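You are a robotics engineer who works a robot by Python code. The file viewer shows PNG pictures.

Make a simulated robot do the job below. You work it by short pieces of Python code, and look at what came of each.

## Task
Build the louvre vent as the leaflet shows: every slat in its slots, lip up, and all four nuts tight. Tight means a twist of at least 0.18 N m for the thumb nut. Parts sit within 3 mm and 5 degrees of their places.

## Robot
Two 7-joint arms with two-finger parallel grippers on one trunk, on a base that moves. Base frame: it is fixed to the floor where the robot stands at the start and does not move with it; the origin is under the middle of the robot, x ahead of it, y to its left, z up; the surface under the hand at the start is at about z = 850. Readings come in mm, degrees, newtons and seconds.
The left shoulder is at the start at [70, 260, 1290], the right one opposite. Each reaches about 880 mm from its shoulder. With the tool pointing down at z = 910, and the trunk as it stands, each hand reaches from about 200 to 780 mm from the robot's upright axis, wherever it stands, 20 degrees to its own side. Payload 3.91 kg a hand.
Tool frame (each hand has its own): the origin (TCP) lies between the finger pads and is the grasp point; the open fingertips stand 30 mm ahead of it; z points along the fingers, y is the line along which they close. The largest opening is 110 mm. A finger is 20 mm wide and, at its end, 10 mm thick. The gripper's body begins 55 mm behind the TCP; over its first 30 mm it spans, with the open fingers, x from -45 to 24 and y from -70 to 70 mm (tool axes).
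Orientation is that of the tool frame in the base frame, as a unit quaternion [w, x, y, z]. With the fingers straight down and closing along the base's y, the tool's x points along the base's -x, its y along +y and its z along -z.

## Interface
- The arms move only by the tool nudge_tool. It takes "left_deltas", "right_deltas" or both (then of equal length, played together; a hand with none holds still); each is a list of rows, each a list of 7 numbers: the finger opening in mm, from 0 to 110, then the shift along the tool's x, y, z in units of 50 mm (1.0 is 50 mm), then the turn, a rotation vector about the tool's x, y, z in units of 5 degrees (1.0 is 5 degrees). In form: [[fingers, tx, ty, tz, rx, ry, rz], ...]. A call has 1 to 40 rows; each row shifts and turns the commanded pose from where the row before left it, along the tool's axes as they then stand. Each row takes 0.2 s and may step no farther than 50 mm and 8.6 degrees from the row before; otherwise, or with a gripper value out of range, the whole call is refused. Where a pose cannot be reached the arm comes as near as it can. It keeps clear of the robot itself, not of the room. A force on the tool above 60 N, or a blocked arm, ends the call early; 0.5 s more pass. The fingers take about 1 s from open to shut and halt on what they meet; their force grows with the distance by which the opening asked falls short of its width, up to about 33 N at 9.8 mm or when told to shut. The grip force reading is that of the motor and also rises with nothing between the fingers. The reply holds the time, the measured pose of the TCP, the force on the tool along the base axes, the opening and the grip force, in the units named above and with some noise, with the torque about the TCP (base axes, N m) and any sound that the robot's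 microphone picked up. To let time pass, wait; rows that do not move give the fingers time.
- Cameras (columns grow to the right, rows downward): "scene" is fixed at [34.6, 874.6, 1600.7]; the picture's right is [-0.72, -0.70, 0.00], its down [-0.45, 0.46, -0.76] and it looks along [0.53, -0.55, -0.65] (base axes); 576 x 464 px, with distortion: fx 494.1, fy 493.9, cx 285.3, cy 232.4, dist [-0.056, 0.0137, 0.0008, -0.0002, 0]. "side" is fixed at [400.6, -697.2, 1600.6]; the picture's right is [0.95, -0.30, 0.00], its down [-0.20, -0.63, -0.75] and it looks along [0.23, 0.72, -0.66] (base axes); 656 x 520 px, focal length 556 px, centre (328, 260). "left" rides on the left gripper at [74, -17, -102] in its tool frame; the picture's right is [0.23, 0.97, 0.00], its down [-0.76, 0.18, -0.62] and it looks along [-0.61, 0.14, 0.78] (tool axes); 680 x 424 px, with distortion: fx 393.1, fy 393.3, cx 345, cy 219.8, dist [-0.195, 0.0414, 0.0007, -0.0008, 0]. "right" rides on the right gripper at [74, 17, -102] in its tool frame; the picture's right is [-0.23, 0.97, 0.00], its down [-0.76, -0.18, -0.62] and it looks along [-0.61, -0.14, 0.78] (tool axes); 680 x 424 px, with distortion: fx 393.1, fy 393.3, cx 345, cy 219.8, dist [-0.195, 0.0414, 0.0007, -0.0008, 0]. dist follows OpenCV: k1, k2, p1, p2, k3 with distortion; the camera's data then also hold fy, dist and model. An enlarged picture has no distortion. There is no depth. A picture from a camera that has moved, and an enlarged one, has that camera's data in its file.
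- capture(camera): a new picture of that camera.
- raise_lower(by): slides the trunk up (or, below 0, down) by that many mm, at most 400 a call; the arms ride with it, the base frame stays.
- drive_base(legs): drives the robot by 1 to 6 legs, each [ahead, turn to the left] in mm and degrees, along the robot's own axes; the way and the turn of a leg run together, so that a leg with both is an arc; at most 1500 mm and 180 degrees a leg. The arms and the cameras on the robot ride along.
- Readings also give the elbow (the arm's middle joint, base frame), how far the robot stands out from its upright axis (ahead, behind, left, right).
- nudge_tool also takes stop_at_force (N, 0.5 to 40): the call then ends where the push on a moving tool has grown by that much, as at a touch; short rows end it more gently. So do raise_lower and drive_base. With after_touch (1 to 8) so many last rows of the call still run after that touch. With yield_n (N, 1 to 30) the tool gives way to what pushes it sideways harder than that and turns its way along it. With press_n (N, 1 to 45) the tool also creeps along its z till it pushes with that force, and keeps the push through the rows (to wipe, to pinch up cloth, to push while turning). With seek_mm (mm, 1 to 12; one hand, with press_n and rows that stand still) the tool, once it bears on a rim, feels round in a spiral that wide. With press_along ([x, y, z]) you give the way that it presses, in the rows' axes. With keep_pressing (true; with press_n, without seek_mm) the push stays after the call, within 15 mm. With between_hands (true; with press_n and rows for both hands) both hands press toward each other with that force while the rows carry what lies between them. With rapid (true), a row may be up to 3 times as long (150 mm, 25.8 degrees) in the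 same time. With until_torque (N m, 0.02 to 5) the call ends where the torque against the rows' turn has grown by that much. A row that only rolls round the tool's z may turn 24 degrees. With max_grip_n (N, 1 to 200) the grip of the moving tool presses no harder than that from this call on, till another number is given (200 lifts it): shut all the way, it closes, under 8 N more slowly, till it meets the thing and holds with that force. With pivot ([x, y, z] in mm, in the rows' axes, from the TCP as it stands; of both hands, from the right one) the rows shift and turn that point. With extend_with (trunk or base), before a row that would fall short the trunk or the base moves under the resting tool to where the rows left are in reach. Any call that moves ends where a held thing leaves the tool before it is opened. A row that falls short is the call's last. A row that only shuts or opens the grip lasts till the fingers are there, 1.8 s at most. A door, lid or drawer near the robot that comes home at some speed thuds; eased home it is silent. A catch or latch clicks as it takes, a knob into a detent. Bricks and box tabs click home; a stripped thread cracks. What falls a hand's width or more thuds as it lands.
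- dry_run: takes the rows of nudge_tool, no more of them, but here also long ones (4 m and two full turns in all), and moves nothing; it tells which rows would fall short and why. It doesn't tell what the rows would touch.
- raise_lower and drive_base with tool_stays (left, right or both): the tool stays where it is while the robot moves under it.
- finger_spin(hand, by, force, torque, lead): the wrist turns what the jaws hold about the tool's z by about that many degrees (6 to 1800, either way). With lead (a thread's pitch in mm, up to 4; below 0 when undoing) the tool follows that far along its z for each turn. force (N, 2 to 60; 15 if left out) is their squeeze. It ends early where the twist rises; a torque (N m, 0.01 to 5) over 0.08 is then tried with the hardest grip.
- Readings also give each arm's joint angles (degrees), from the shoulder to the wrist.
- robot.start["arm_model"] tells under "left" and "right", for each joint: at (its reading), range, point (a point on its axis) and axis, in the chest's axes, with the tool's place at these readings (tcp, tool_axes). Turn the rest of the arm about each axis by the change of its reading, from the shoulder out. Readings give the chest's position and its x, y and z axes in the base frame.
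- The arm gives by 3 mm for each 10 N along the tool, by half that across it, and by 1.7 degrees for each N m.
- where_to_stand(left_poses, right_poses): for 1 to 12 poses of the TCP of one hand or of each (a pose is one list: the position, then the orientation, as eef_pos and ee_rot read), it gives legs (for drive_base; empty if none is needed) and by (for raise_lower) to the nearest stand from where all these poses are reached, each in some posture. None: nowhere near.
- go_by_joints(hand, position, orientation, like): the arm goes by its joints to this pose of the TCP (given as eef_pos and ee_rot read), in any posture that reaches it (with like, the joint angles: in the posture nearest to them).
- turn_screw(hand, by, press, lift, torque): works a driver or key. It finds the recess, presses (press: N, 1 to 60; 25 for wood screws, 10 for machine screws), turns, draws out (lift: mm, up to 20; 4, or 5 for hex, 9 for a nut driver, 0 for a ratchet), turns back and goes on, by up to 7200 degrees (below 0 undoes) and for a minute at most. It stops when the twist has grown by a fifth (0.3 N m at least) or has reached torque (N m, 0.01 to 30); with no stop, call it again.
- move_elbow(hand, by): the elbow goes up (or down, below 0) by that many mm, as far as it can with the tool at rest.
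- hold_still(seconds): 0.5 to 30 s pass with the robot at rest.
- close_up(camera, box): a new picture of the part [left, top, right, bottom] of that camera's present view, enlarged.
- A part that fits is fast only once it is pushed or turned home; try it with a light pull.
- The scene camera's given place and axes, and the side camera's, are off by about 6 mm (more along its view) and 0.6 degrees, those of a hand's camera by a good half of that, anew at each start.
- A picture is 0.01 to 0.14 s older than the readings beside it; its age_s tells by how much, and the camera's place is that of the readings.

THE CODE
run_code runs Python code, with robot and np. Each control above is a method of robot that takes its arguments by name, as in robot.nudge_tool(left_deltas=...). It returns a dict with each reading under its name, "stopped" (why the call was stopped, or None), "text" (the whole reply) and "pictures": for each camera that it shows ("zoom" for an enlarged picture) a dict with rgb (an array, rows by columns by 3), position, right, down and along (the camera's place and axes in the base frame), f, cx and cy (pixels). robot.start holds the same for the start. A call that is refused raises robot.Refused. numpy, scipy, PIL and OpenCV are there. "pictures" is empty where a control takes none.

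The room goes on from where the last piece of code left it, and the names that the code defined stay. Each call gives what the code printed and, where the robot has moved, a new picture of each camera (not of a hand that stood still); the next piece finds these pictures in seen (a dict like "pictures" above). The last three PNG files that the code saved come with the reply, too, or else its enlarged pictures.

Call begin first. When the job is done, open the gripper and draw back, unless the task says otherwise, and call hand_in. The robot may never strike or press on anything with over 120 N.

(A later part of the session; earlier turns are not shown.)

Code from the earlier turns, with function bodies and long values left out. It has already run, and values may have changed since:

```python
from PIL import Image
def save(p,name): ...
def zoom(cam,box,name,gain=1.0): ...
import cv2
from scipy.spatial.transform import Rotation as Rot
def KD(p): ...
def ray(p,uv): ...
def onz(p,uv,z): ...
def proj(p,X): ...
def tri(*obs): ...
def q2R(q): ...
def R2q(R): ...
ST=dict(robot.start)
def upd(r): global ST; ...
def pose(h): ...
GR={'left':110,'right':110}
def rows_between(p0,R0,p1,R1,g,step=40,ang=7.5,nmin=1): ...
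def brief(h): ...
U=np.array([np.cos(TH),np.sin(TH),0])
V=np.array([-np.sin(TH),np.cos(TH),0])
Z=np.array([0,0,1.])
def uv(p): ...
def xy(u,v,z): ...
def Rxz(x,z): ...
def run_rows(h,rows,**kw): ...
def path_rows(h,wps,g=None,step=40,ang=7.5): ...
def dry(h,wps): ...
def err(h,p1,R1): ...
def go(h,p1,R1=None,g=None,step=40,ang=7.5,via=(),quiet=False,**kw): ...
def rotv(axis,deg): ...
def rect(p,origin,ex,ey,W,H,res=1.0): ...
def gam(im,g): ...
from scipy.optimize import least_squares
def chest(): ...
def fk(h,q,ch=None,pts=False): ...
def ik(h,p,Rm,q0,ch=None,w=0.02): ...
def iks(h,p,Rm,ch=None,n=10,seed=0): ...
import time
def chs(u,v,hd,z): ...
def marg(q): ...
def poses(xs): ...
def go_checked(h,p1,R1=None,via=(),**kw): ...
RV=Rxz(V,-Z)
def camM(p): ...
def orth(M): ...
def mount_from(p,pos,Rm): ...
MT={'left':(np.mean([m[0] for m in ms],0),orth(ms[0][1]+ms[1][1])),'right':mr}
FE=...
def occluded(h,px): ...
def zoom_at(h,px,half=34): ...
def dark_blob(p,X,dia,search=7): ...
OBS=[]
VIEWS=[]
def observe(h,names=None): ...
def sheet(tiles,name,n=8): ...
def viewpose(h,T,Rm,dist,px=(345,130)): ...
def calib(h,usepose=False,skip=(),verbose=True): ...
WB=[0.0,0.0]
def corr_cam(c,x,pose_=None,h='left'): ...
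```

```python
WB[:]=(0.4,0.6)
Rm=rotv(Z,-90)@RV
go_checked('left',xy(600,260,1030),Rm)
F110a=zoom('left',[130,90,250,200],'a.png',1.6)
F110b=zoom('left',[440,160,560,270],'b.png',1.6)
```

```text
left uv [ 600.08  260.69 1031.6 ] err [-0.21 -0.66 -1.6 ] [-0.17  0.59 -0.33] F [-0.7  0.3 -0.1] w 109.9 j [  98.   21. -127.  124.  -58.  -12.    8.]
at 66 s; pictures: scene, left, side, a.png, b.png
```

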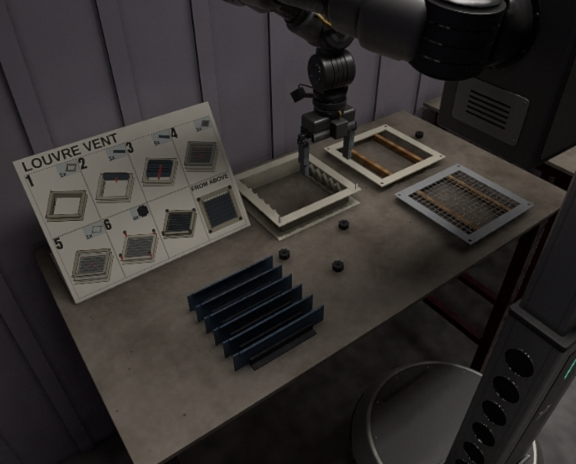

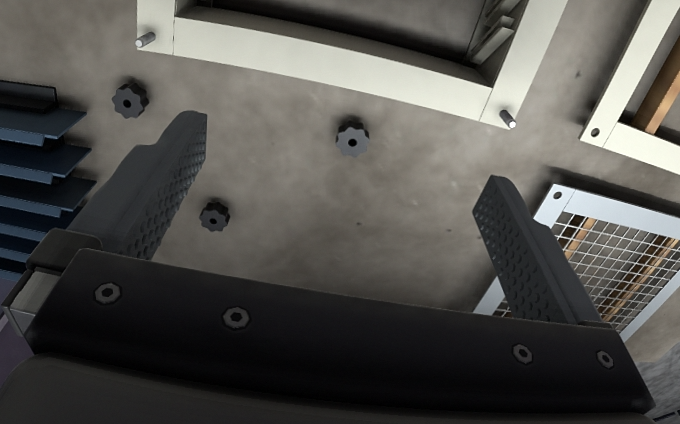

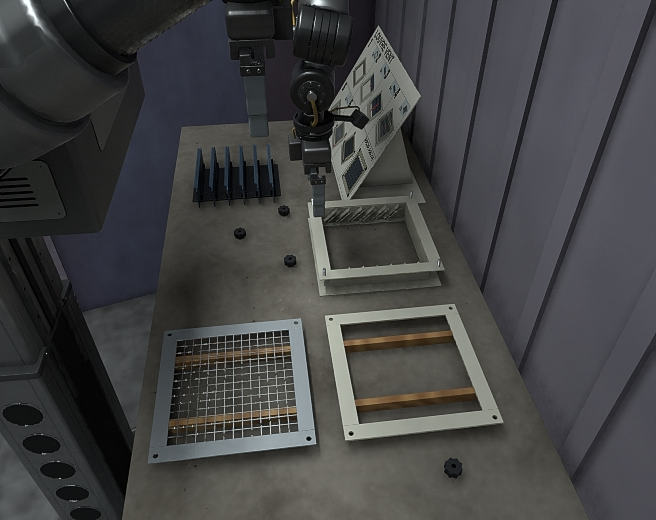

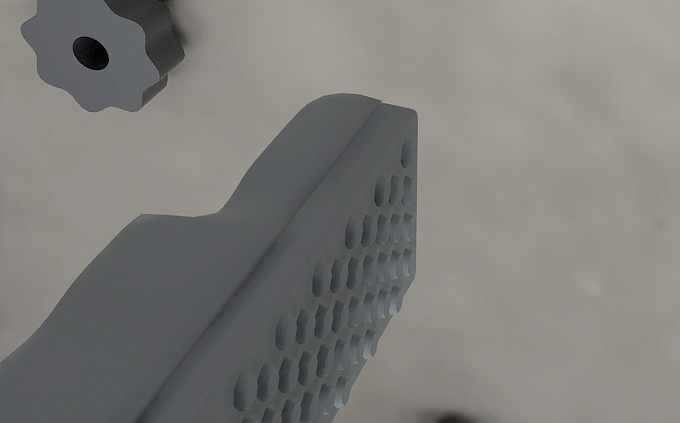

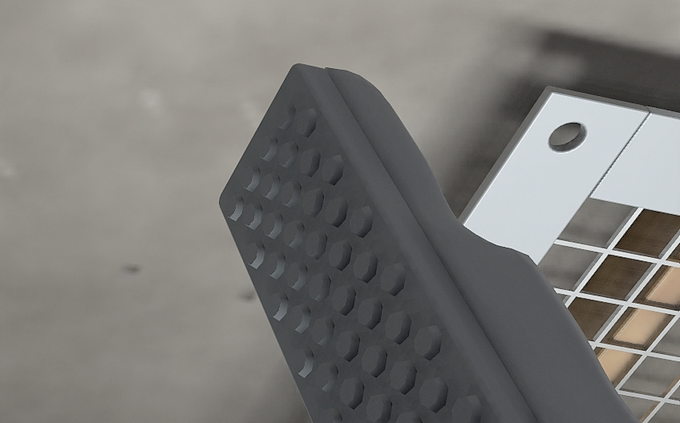

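```python
def grip(h,g,n=2,**kw):
    GR[h]=g
    return upd(robot.nudge_tool(**{h+'_deltas':[[g,0,0,0,0,0,0]]*n},**kw))
def toolcam(h,c,x):
    t,M=MT[h]; d=dict(c); d['position']=t+M@x[:3]; d['right'],d['down'],d['along']=(M@Rot.from_rotvec(np.radians(x[3:6])).as_matrix()).T
    return d
TL=observe('left')
xl,Fl=calib('left',True)
for xx in (np.zeros(6),xl):
    print(proj(toolcam('left',F110a,xx),[[10,-55,30],[-10,-55,30]]).ravel(),proj(toolcam('left',F110b,xx),[[10,55,30],[-10,55,30]]).ravel())
grip('left',30);print(ST['left_gripper_width'])
F30=zoom('left',[270,120,440,230],'a.png',1.6); w30=ST['left_gripper_width']
grip('left',8);print(ST['left_gripper_width'])
F8=zoom('left',[290,125,430,215],'b.png',1.6); w8=ST['left_gripper_width']
for xx in (np.zeros(6),xl):
    print(proj(toolcam('left',F30,xx),[[10,-w30/2,30],[-10,-w30/2,30],[10,w30/2,30],[-10,w30/2,30]]).ravel(),proj(toolcam('left',F8,xx),[[10,-w8/2,30],[-10,-w8/2,30],[10,w8/2,30],[-10,w8/2,30]]).ravel())
```

```text
rms 0.28688119108743376 x [-3.42 -0.7   0.37  0.43  0.23  0.1 ] sd [0.32 0.74 0.83 0.11 0.05 0.05]
1 c_nl [ 0.32 -0.24] 8.03 | 1 m_fl [ 0.35 -0.27] 8.31 | 2 c_nl [-0.46  0.01] 7.92 | 2 m_fl [-0.52 -0.21] 8.6 | 3 c_nl [ 0.39 -0.14] 8.19 | 3 m_fl [ 0.42 -0.16] 8.24 | 4 c_nl [ 0.33 -0.09] 8.57 | 4 m_fl [ 0.4  -0.04] 8.55 | 4 n1 [ 0.22 -0.18] 8.99 | 4 n3 [ 0.27 -0.15] 7.32 | 5 c_nl [0.12 0.6 ] 8.93 | 5 m_fl [-0.2   0.53] 9.11 | 5 n3 [-0.03  0.53] 7.12 | 6 n3 [-0.32 -0.39] 6.91 | 7 n1 [-0.13 -0.06] 6.93 | 7 n2 [-0.18 -0.51] 7.0 | 8 n2 [0.01 0.03] 6.93 | 8 n3 [0.   0.02] 7.71 | 9 c_nl [-0.14 -0.07] 9.72 | 9 m_fl [0.06 0.08] 9.43 | 9 n1 [-0.28  0.29] 8.18 | 9 n2 [-0.41  0.29] 7.2 | 9 n3 [-0.24  0.13] 6.89 | 
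c_nl [605.85  63.94 872.59]
m_fl [543.71  63.11 871.4 ]
n1 [540.15 417.19 864.94]
n2 [441.48 345.68 863.47]
n3 [543.72 244.   865.01]
[401.38  86.87 401.58 260.15] [271.33  34.96 193.9  180.58]
[428.45 104.1  425.8  277.  ] [297.02  51.06 217.88 196.28]
30.5
8.8
[169.71  36.22 136.52 209.57 473.24 101.05 417.72 264.71] [243.28  47.83 192.58 255.58 350.4   70.71 291.82 275.04]
[198.6   54.26 162.76 227.18 501.42 118.59 443.62 281.82] [278.35  69.69 224.58 276.92 385.23  92.4  323.7  296.2 ]
at 69 s; pictures: scene, left, side, a.png, b.png
```

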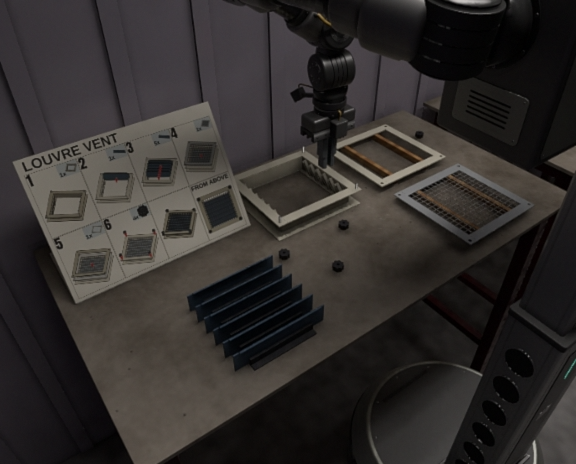

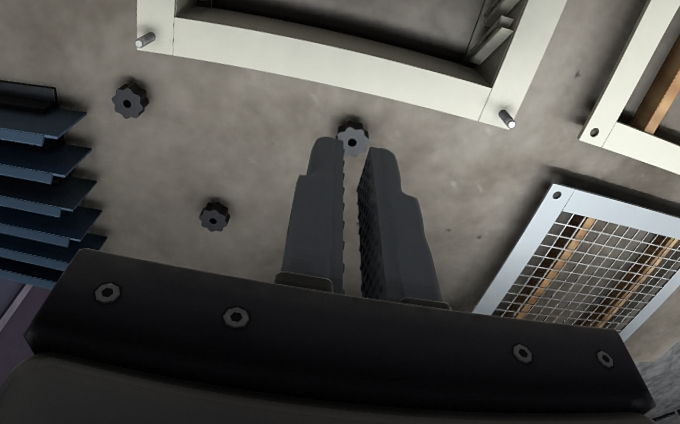

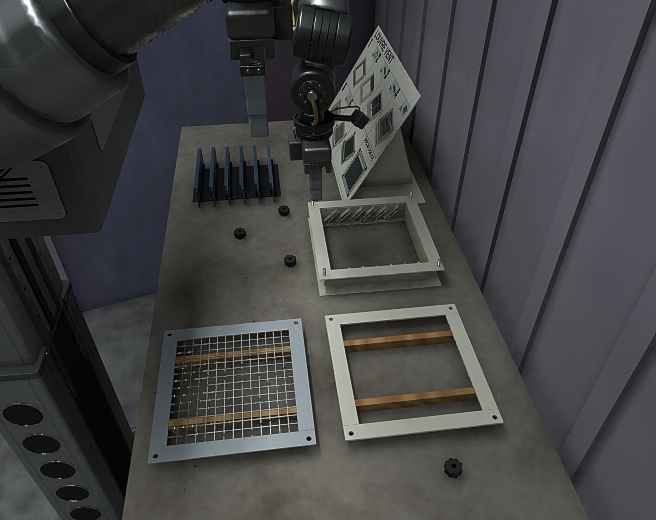

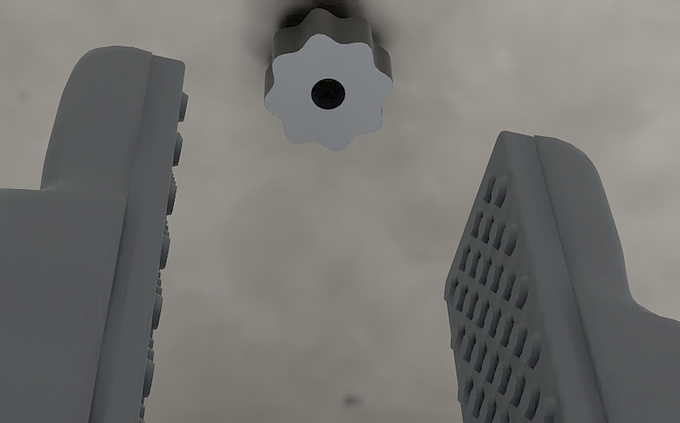

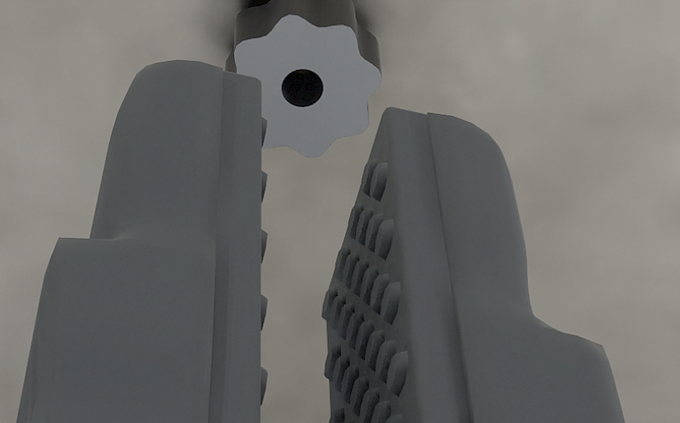

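```python
FOB={'left':[(F110a,109.9,1,-1,(418,110)),(F110a,109.9,-1,-1,(417,277)),(F110b,109.9,1,1,(296,62)),(F110b,109.9,-1,1,(218,205)),(F30,w30,1,-1,(185,62)),(F30,w30,1,1,(502,130)),(F30,w30,-1,1,(445,290)),(F8,w8,1,-1,(262,79)),(F8,w8,1,1,(386,107))],'right':[]}
def calib2(h,skip=(),fixed=None):
    ob=[o for i,o in enumerate(OBS) if o['h']==h and i not in skip]
    names=sorted({o['nm'] for o in ob if sum(k['nm']==o['nm'] for k in ob)>1}); ob=[o for o in ob if o['nm'] in names]
    vs=sorted({o['v'] for o in ob}); n=len(names)
    def f(x):
        r=[];dv=x[8+3*n:].reshape(-1,6)
        for o in ob:
            c=corr_cam(o['cam'],x[:6]+dv[vs.index(o['v'])],VIEWS[o['v']]['pose'],h); X=x[8+3*names.index(o['nm']):][:3]
            r+=list((proj(c,X)[0]-o['px'])*((X-c['position'])@c['along'])/c['f']/0.12)
        for c0,w,sx,sy,px in FOB[h]:
            c=toolcam(h,c0,x); X=np.array([sx*(10-x[6]),sy*(w/2+x[7]),30-x[6]])
            r+=list((proj(c,X)[0]-px)*((X-c['position'])@c['along'])/c['f']/0.2)
        if fixed:
            for i,nm in enumerate(names):
                if nm in fixed: r+=list((x[8+3*i:11+3*i]-fixed[nm])/0.5)
        return np.r_[r,x[:3]/3,x[3:6]/0.35,(x[6]-0.3)/0.2,(x[7]-0.7)/0.3,(dv/[.5,.5,.5,.08,.08,.08]).ravel()]
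    s=least_squares(f,np.r_[np.zeros(8),np.concatenate([FE[k] for k in names]),np.zeros(6*len(vs))])
    print('chi',np.sqrt((s.fun**2).sum()/(len(s.fun)-len(s.x))),'x',s.x[:8],'sd',np.sqrt(np.diag(np.linalg.inv(s.jac.T@s.jac)))[:8])
    F={k:s.x[8+3*i:11+3*i] for i,k in enumerate(names)}
    for k in F: print(k,uv(F[k]))
    return s.x[:6],F
XC={'left':None,'right':np.zeros(6)}
XC['left'],Fl=calib2('left'); FE.update(Fl)
def cz(h,box,name=None,gain=1.4):
    z=robot.close_up(camera=h,box=[float(b) for b in box])['pictures']['zoom']
    if name: Image.fromarray(gam(z['rgb'],gain)).save(name)
    return corr_cam(z,XC[h],pose(h),h)
def cc(h):
    return corr_cam(robot.capture(camera=h)['pictures'][h],XC[h],pose(h),h)
grip('left',110)
p=xy(440,520,975)
dry('left',[(xy(560,420,1020),RV),(p,RV)])
```

```text
chi 0.5280544180936814 x [-2.52 -1.9  -0.27  0.18  0.13 -0.17  0.18  0.74] sd [0.27 0.29 0.39 0.1  0.09 0.08 0.08 0.1 ]
c_nl [606.32  63.96 872.34]
m_fl [544.04  62.86 871.21]
n1 [539.73 416.86 866.2 ]
n2 [441.67 344.85 865.44]
n3 [543.74 243.79 865.79]
DRY every row is in reach
at 70 s; pictures: scene, left, side
```

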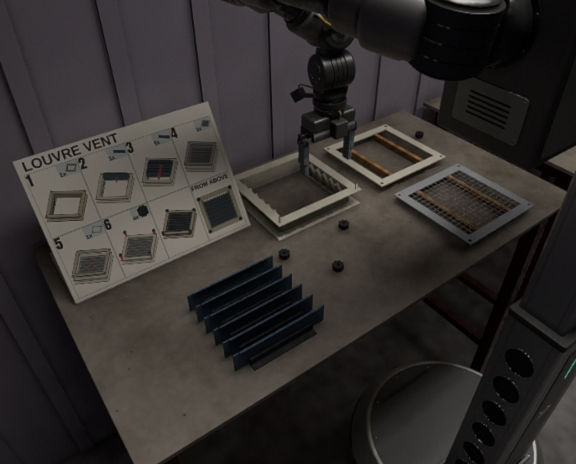

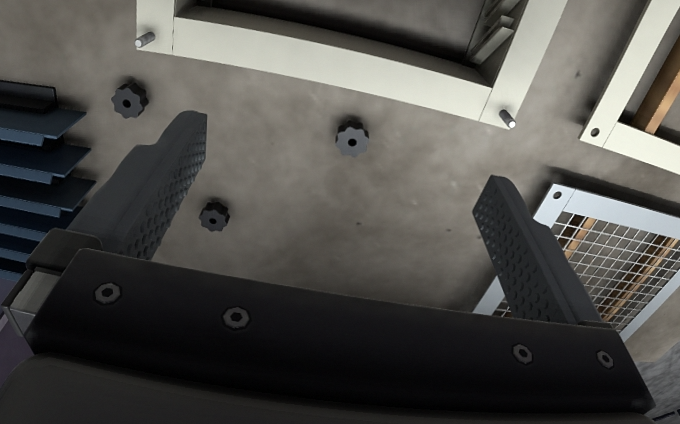

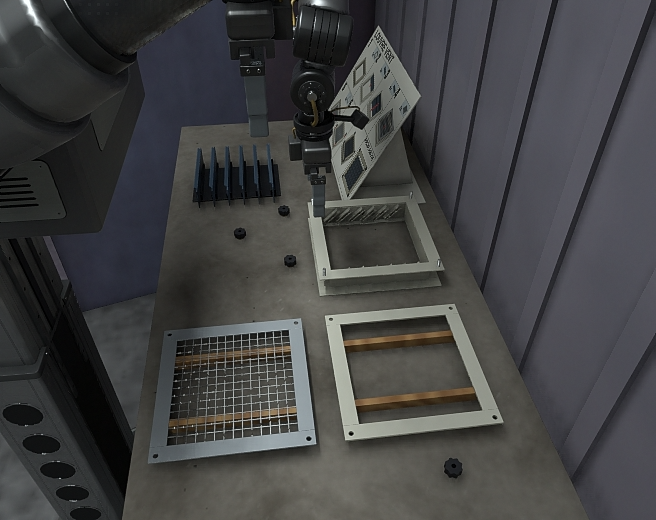

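```python
def mosaic(h,box=(100,0,640,300),zf=4):
    upd(robot.hold_still(seconds=0.5))
    w=680/zf;hh=424/zf; T=[]
    nx=int(np.ceil((box[2]-box[0]-w)/(w*0.85)))+1; ny=int(np.ceil((box[3]-box[1]-hh)/(hh*0.85)))+1
    for y in np.linspace(box[1],box[3]-hh,ny):
        for x in np.linspace(box[0],box[2]-w,nx):
            T.append(cz(h,[x,y,x+w,y+hh]))
    return T
def mrect(T,origin,ex,ey,W,H,res):
    a,b=np.meshgrid(np.arange(W)*res,np.arange(H)*res)
    X=origin+a.reshape(-1,1)*ex+b.reshape(-1,1)*ey
    out=np.zeros((H,W,3),np.uint8);best=np.zeros((H,W))
    for p in T:
        Xc=X-p['position']; zc=Xc@p['along']
        mx=(p['f']*(Xc@p['right'])/zc+p['cx']).reshape(H,W); my=(p['f']*(Xc@p['down'])/zc+p['cy']).reshape(H,W)
        hh,ww=p['rgb'].shape[:2]
        sc=np.minimum(np.minimum(mx,ww-1-mx),np.minimum(my,hh-1-my)); sc[zc.reshape(H,W)<=0]=-1
        m=sc>best
        if m.any():
            im=cv2.remap(p['rgb'],mx.astype(np.float32),my.astype(np.float32),cv2.INTER_LINEAR); out[m]=im[m]; best[m]=sc[m]
    return out
def grid(im,a0,b0,sa,sb,res,step=10,col=(255,60,60)):
    # a = a0+sa*res*col ; b = b0+sb*res*row ; ticks only
    im=np.ascontiguousarray(im);H,W=im.shape[:2]
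    for a in np.arange(-2000,2000,step):
        x=(a-a0)/sa/res
        if 0<=x<W:
            cv2.putText(im,str(int(a)),(int(x)-10,10),0,0.33,(255,255,0),1)
            for b in np.arange(-2000,2000,step):
                y=(b-b0)/sb/res
                if 0<=y<H: cv2.drawMarker(im,(int(round(x)),int(round(y))),col,cv2.MARKER_CROSS,4,1)
    for b in np.arange(-2000,2000,step):
        y=(b-b0)/sb/res
        if 12<=y<H: cv2.putText(im,str(int(b)),(0,int(y)+3),0,0.33,(255,255,0),1)
    return im
def top(T,u0,u1,v0,v1,z,res,step=10,g=1.3):
    im=mrect(T,xy(u0,v1,z),U,-V,int((u1-u0)/res),int((v1-v0)/res),res)
    return grid(gam(im,g),u0,v1,1,-1,res,step)
def front(T,u0,u1,z0,z1,v,res,step=5,g=1.3):
    im=mrect(T,xy(u0,v,z1),U,-Z,int((u1-u0)/res),int((z1-z0)/res),res)
    return grid(gam(im,g),u0,z1,1,-1,res,step)
t0=time.time()
MS={}
go_checked('left',xy(715,300,1030),rotv(Z,-180)@RV); MS['fB']=mosaic('left')
go_checked('left',xy(700,260,1090),rotv(Z,-90)@RV@rotv([0,1,0],8)); MS['fC']=mosaic('left')
go_checked('left',xy(700,250,1030),RV); MS['fA']=mosaic('left')
print(time.time()-t0)
for k,n in (('fA','a.png'),('fB','b.png'),('fC','c.png')):
    Image.fromarray(top(MS[k],590,850,140,400,890,0.3,20)).save(n)
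```

```text
left uv [ 715.86  298.17 1029.1 ] err [-0.49  1.96  0.9 ] [ 0.04 -0.41  0.03] F [ 0.6 -0.4  0.2] w 110.0 j [  96.   25. -125.   99.  -58.    1. -107.]
left uv [ 697.42  261.48 1090.8 ] err [ 2.25 -1.94 -0.8 ] [-0.04  0.41  0.04] F [ 0.5  0.5 -0.1] w 110.0 j [  96.   26. -111.  112.  -70.  -10.   -5.]
left uv [ 699.73  249.09 1031.5 ] err [ 0.44  0.84 -1.5 ] [ 0.04 -0.41 -0.13] F [-0.1  0.  -0.4] w 110.0 j [  87.   22. -108.   98.  -72.   -5.   76.]
54.96820664405823
at 81 s; pictures: scene, left, side, a.png, b.png, c.png
```

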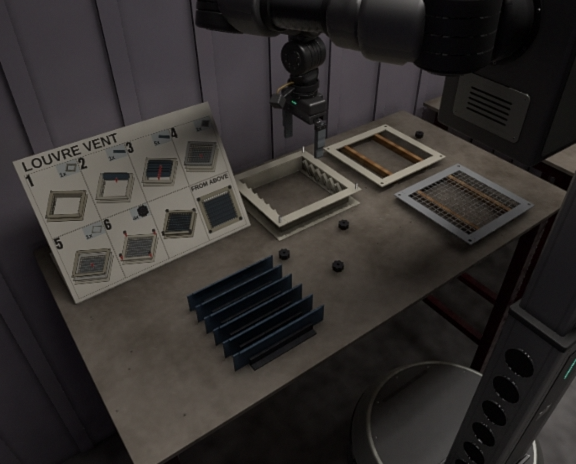

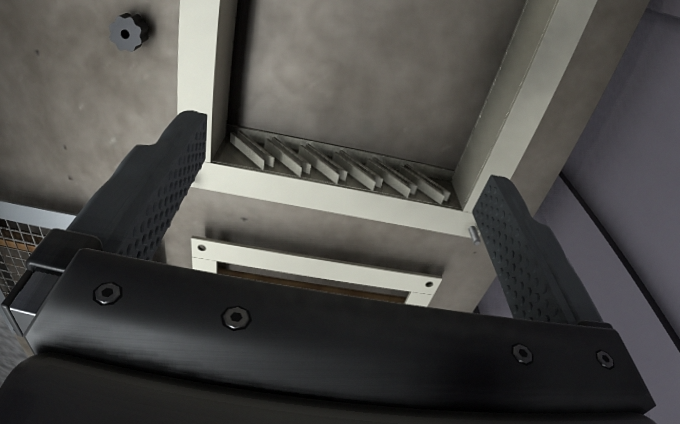

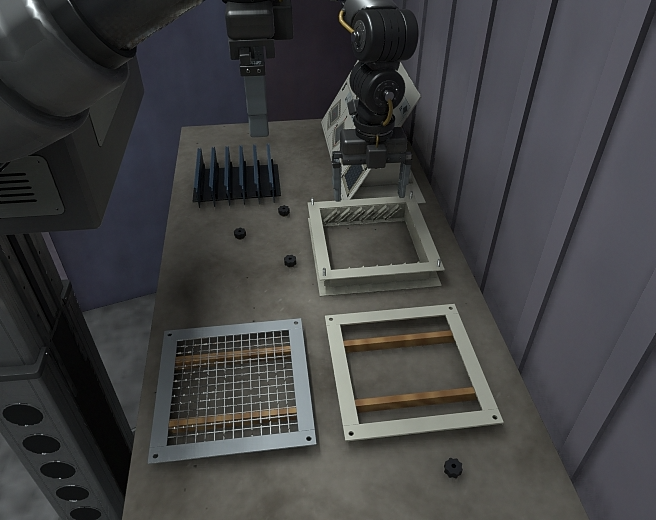

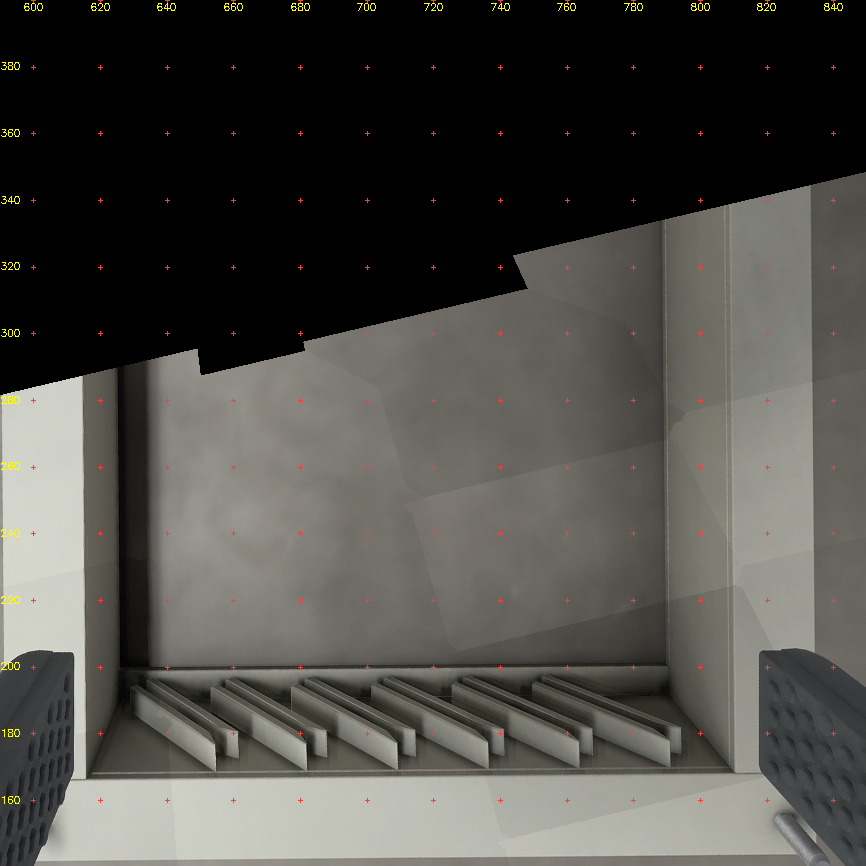

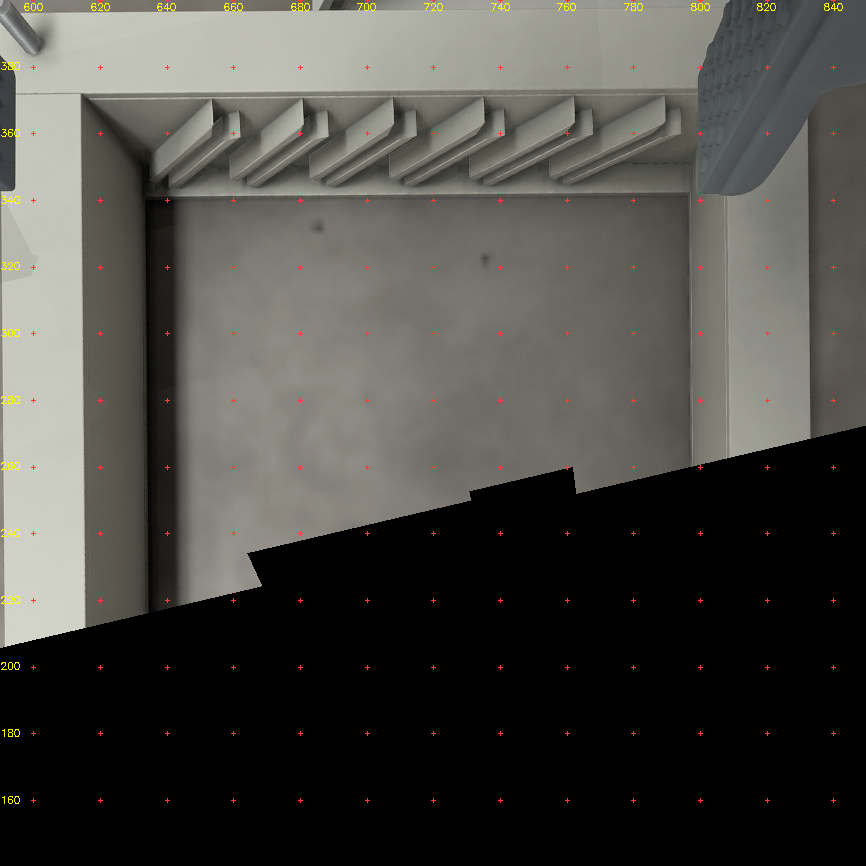

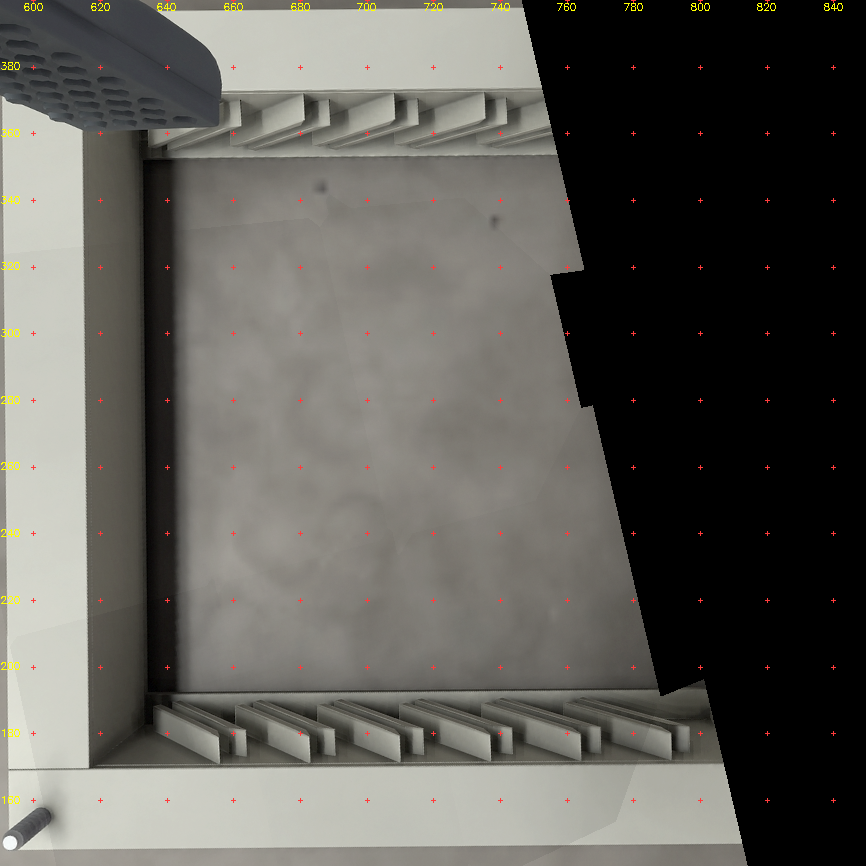

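```python
def prof(T,P,dirn,along,L=6,wid=10,res=0.1):
    im=mrect(T,P-dirn*L-along*wid/2,dirn,along*5,int(2*L/res),int(wid/res/5),res).astype(float).mean(2)
    if (im==0).any(): return None
    return np.arange(im.shape[1])*res-L,im.mean(0)
def edge(T,P,dirn,along,sign,L=5,wid=10):
    r=prof(T,P,dirn,along,L,wid)
    if r is None: return np.nan
    s,g=r; d=np.gradient(cv2.GaussianBlur(g[None],(0,0),1.5)[0])*sign
    return s[d.argmax()]
for k in ('fA','fB','fC'):
    T=MS[k]; print(k,uv(T[0]['position']))
    for z in (894,):
        print(' near outer',[(v,round(592+edge(T,xy(592,v,z),U,V,1),2)) for v in (180,220,260,300,340)])
        print(' near inner',[(v,round(617+edge(T,xy(617,v,z),U,V,-1),2)) for v in (180,220,260,300,340)])
        print(' far outer',[(v,round(831+edge(T,xy(831,v,z),U,V,-1),2)) for v in (220,260,300,340)])
        print(' right outer',[(u,round(146+edge(T,xy(u,146,z),V,U,1),2)) for u in (640,680,720,760,800)])
        print(' right inner',[(u,round(170+edge(T,xy(u,170,z),V,U,-1,L=2.5),2)) for u in (640,680,720,760,800)])
        print(' left inner',[(u,round(370+edge(T,xy(u,370,z),V,U,1,L=2.5),2)) for u in (640,680,720,760,790)])
        print(' left outer',[(u,round(395+edge(T,xy(u,395,z),V,U,-1),2)) for u in (640,680,720,760,790)])
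Image.fromarray(np.vstack([front(MS['fA'],615,715,845,900,178,0.11),front(MS['fA'],715,815,845,900,178,0.11)])).save('a.png')
Image.fromarray(np.vstack([front(MS['fB'],615,715,845,900,362,0.11),front(MS['fB'],715,815,845,900,362,0.11)])).save('b.png')
```

```text
fA [ 680.2   324.54 1132.3 ]
 near outer [(180, np.float64(592.3)), (220, np.float64(592.4)), (260, np.float64(592.1)), (300, nan), (340, nan)]
 near inner [(180, np.float64(616.7)), (220, np.float64(616.3)), (260, np.float64(616.0)), (300, nan), (340, nan)]
 far outer [(220, np.float64(831.6)), (260, np.float64(831.3)), (300, np.float64(830.9)), (340, nan)]
 right outer [(640, np.float64(145.2)), (680, np.float64(145.6)), (720, np.float64(145.9)), (760, np.float64(146.2)), (800, np.float64(146.6))]
 right inner [(640, np.float64(169.1)), (680, np.float64(169.5)), (720, np.float64(169.9)), (760, np.float64(170.3)), (800, np.float64(170.6))]
 left inner [(640, nan), (680, nan), (720, nan), (760, nan), (790, nan)]
 left outer [(640, nan), (680, nan), (720, nan), (760, nan), (790, nan)]
fB [ 734.93  223.95 1130.86]
 near outer [(180, nan), (220, np.float64(593.6)), (260, np.float64(593.3)), (300, np.float64(593.0)), (340, np.float64(592.6))]
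 near inner [(180, nan), (220, np.float64(617.4)), (260, np.float64(617.1)), (300, np.float64(616.7)), (340, np.float64(616.3))]
 far outer [(220, nan), (260, nan), (300, np.float64(831.1)), (340, np.float64(830.8))]
 right outer [(640, nan), (680, nan), (720, nan), (760, nan), (800, nan)]
 right inner [(640, nan), (680, nan), (720, nan), (760, nan), (800, nan)]
 left inner [(640, np.float64(369.8)), (680, np.float64(370.1)), (720, np.float64(370.5)), (760, np.float64(370.8)), (790, np.float64(371.1))]
 left outer [(640, np.float64(393.8)), (680, np.float64(394.0)), (720, np.float64(394.2)), (760, np.float64(394.5)), (790, np.float64(394.8))]
fC [ 756.17  281.25 1202.32]
 near outer [(180, np.float64(594.4)), (220, np.float64(594.1)), (260, np.float64(593.7)), (300, np.float64(593.3)), (340, np.float64(592.9))]
 near inner [(180, np.float64(618.3)), (220, np.float64(617.9)), (260, np.float64(617.4)), (300, np.float64(617.0)), (340, np.float64(616.6))]
 far outer [(220, nan), (260, nan), (300, nan), (340, nan)]
 right outer [(640, np.float64(147.3)), (680, np.float64(147.7)), (720, np.float64(148.0)), (760, np.float64(148.3)), (800, np.float64(148.7))]
 right inner [(640, np.float64(171.1)), (680, np.float64(171.4)), (720, np.float64(171.8)), (760, np.float64(172.1)), (800, np.float64(172.2))]
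 left inner [(640, np.float64(369.6)), (680, np.float64(371.9)), (720, np.float64(372.2)), (760, nan), (790, nan)]
 left outer [(640, np.float64(395.4)), (680, np.float64(395.7)), (720, np.float64(396.1)), (760, nan), (790, nan)]
at 81 s; pictures: a.png, b.png
```

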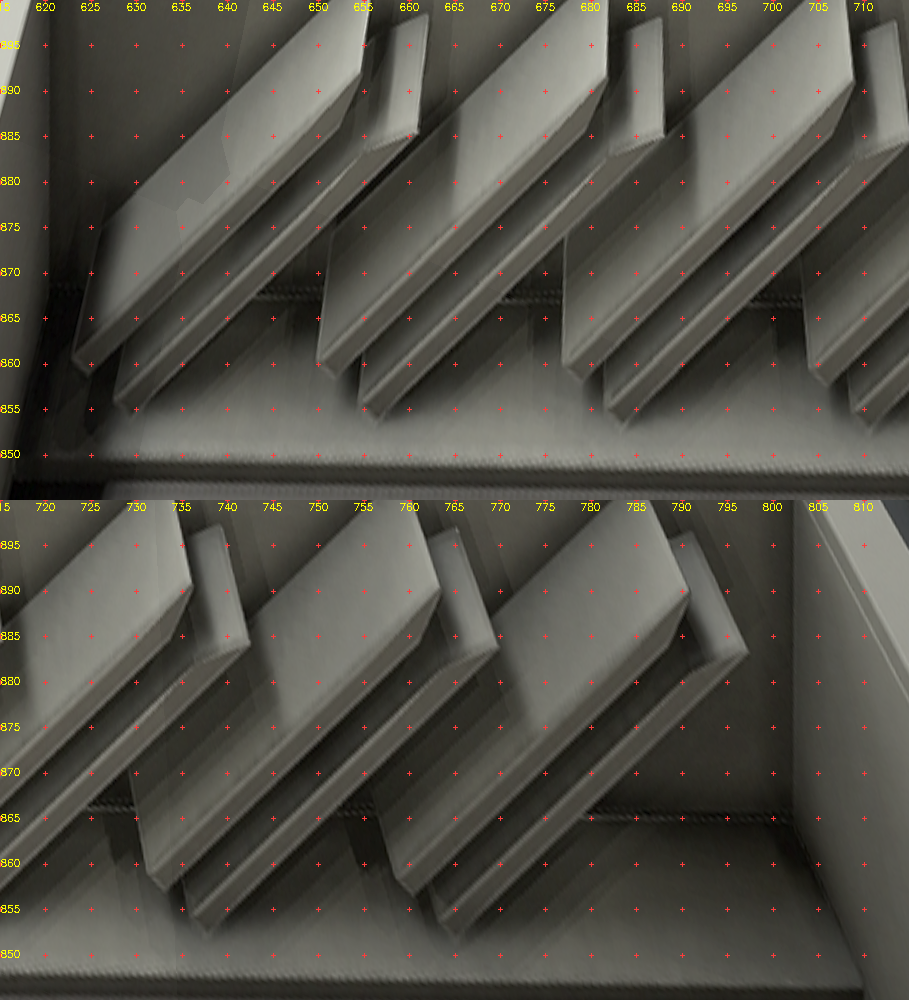

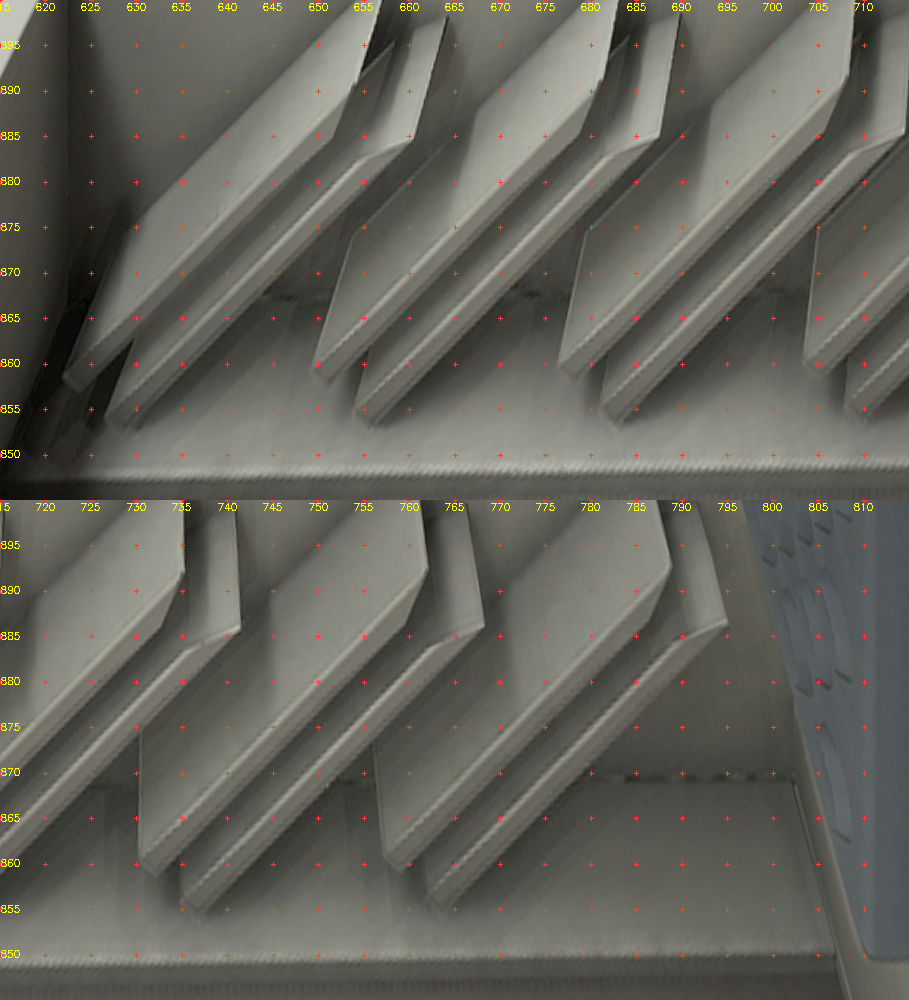

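```python
go_checked('left',xy(440,500,990),RV,via=[(xy(560,330,1020),RV)]); MS['rA']=mosaic('left',box=(160,0,520,280))
go_checked('left',xy(440,580,990),rotv(Z,-180)@RV,via=[(xy(440,540,990),rotv(Z,-90)@RV)]); MS['rB']=mosaic('left',box=(160,0,520,280))
for k,n in (('rA','a.png'),('rB','b.png')):
    Image.fromarray(top(MS[k],330,530,420,670,895,0.28,20,g=1.6)).save(n)
```

```text
left uv [438.52 500.67 987.5 ] err [ 1.32 -0.94  2.5 ] [ 0.16 -0.02  0.03] F [-0.1 -1.2  0.7] w 110.0 j [  73.   78. -116.  137.  -61.  -32.   51.]
left uv [442.06 581.02 989.1 ] err [-2.21 -0.61  0.9 ] [ 0.09  0.07 -0.13] F [-1.4  0.3  0.7] w 110.0 j [  66.   90. -106.  126.  -56.  -22. -150.]
at 91 s; pictures: scene, left, side, a.png, b.png
```

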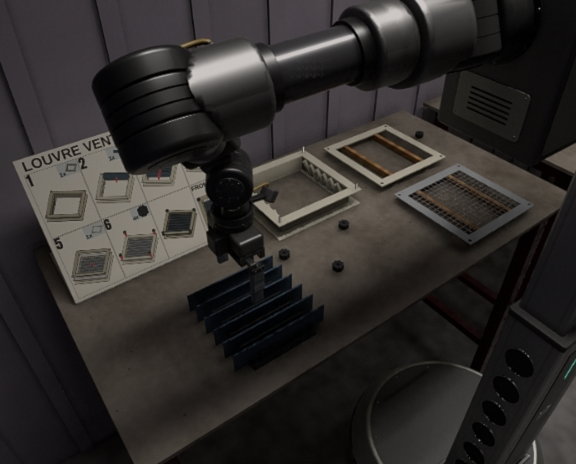

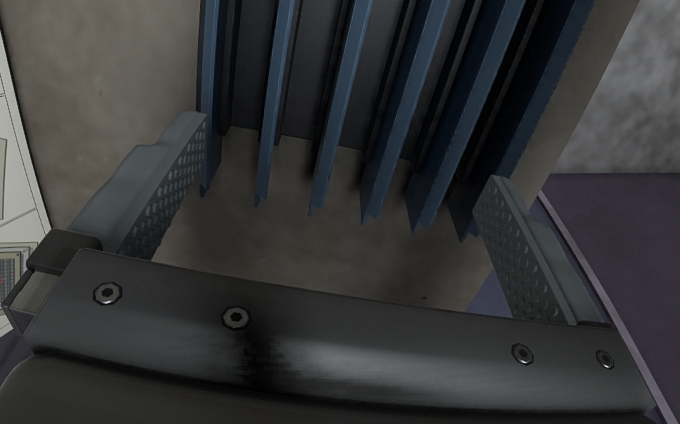

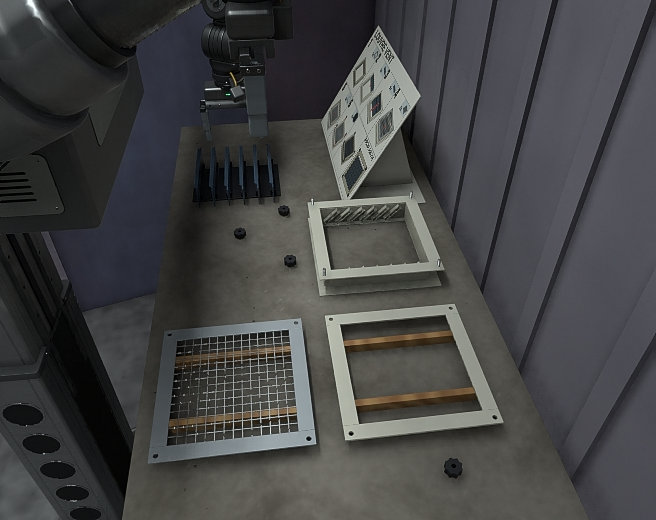

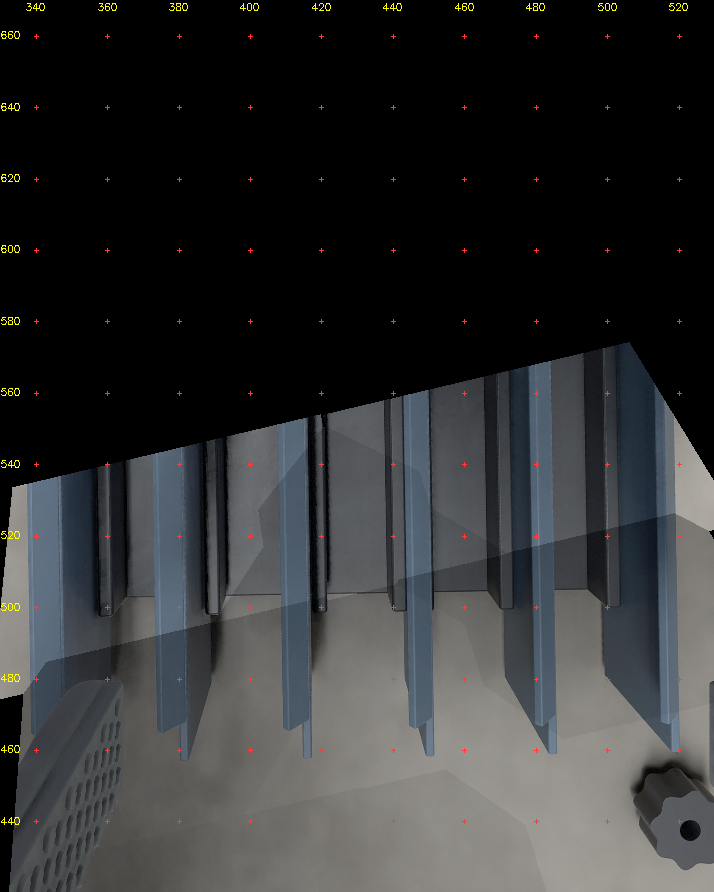

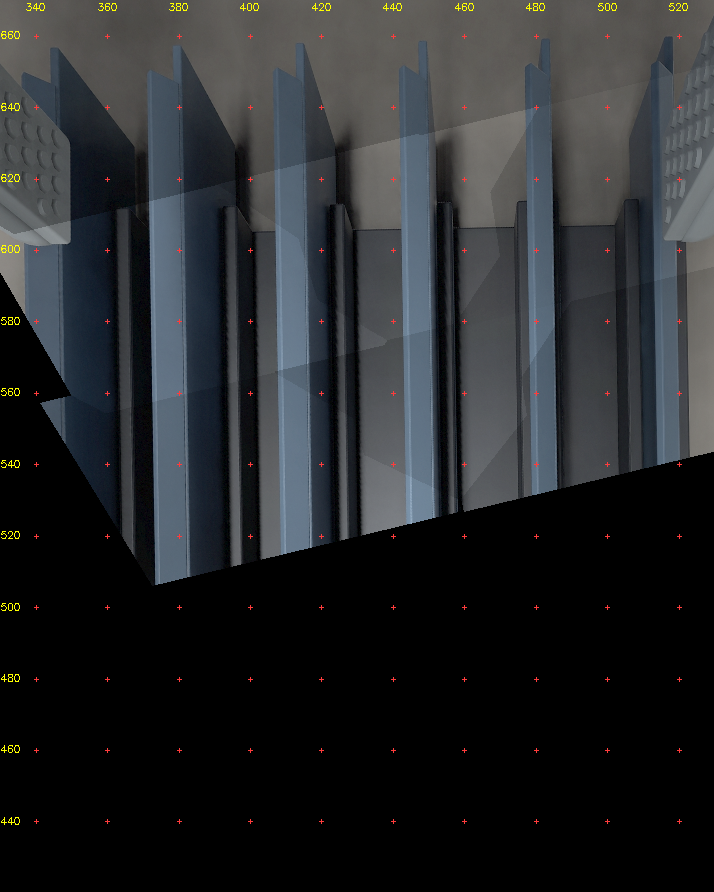

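```python
R180=rotv(Z,-180)@RV
for p,Rm in ((xy(470,400,945),R180),(xy(450,420,945),R180),(xy(470,420,945),R180@rotv([0,1,0],-15))):
    dry('left',[(xy(450,500,990),R180),(p,Rm)])
go_checked('left',xy(470,410,945),R180,via=[(xy(450,500,990),R180),(xy(470,410,990),R180)]); MS['rC']=mosaic('left',box=(200,120,520,290),zf=5)
Image.fromarray(front(MS['rC'],400,530,840,915,460,0.13,g=1.7)).save('a.png')
```

```text
DRY every row is in reach
DRY every row is in reach
DRY every row is in reach
left uv [470.4  408.46 945.6 ] err [-0.1   1.59 -0.6 ] [-0.03 -0.32  0.12] F [ 0.1 -1.   0.3] w 110.0 j [  65.   55. -112.  132.  -65.  -38. -109.]
at 94 s; pictures: scene, left, side, a.png
```

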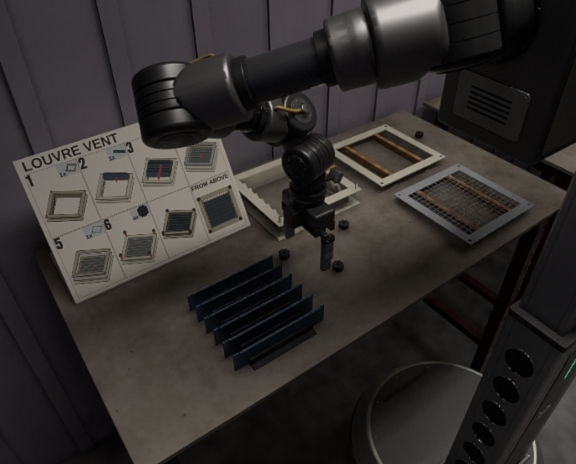

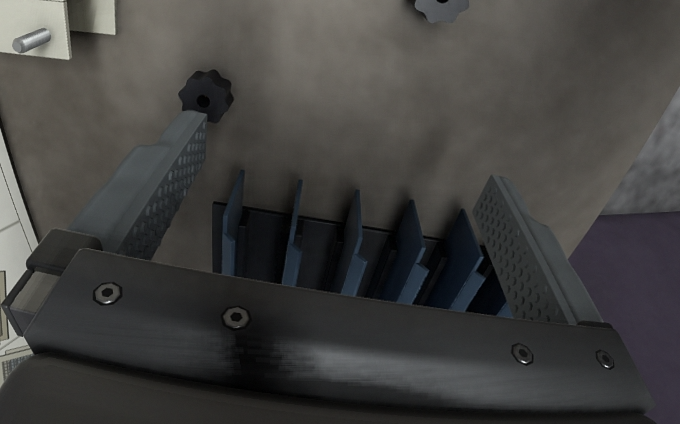

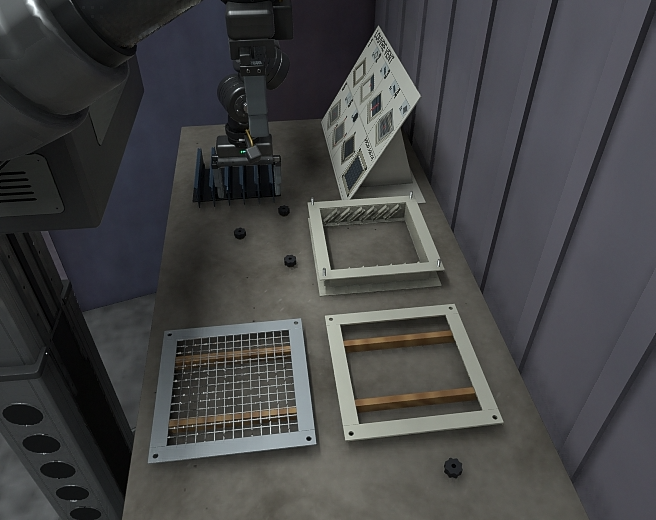

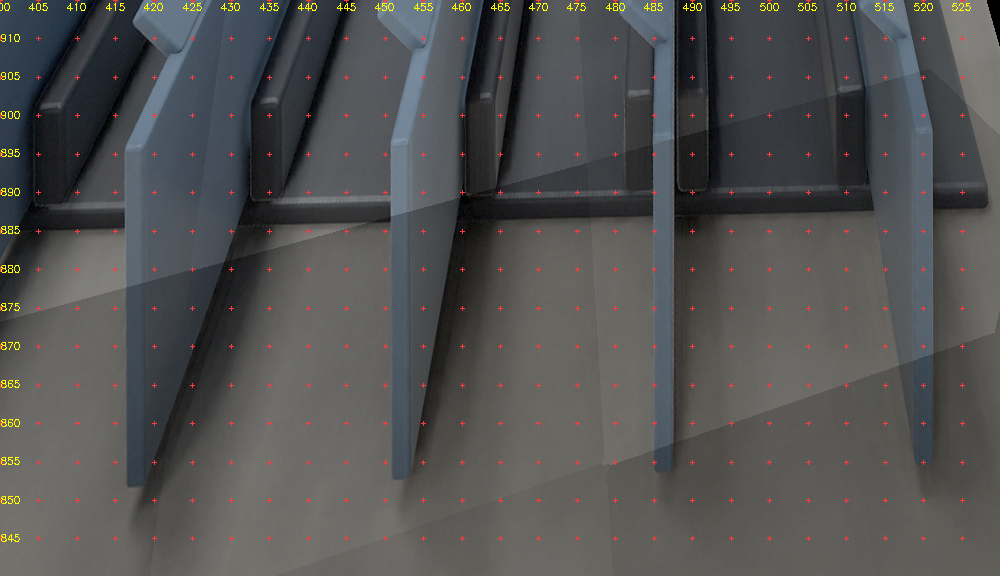

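```python
Image.fromarray(front(MS['rC'],405,495,880,912,471.5,0.09,step=5,g=1.7)).save('a.png')
Image.fromarray(np.vstack([top(MS['rA'],405,495,452,482,897,0.09,5,g=1.7),top(MS['rC'],405,495,452,482,897,0.09,5,g=1.7),top(MS['rB'],405,495,636,666,897,0.09,5,g=1.7)])).save('b.png')
for k in ('rA','rB','rC'): print(k,uv(MS[k][0]['position']))
```

```text
rA [ 417.34  574.99 1088.18]
rB [ 461.56  505.84 1090.46]
rC [ 490.1   334.09 1047.12]
at 94 s; pictures: a.png, b.png
```

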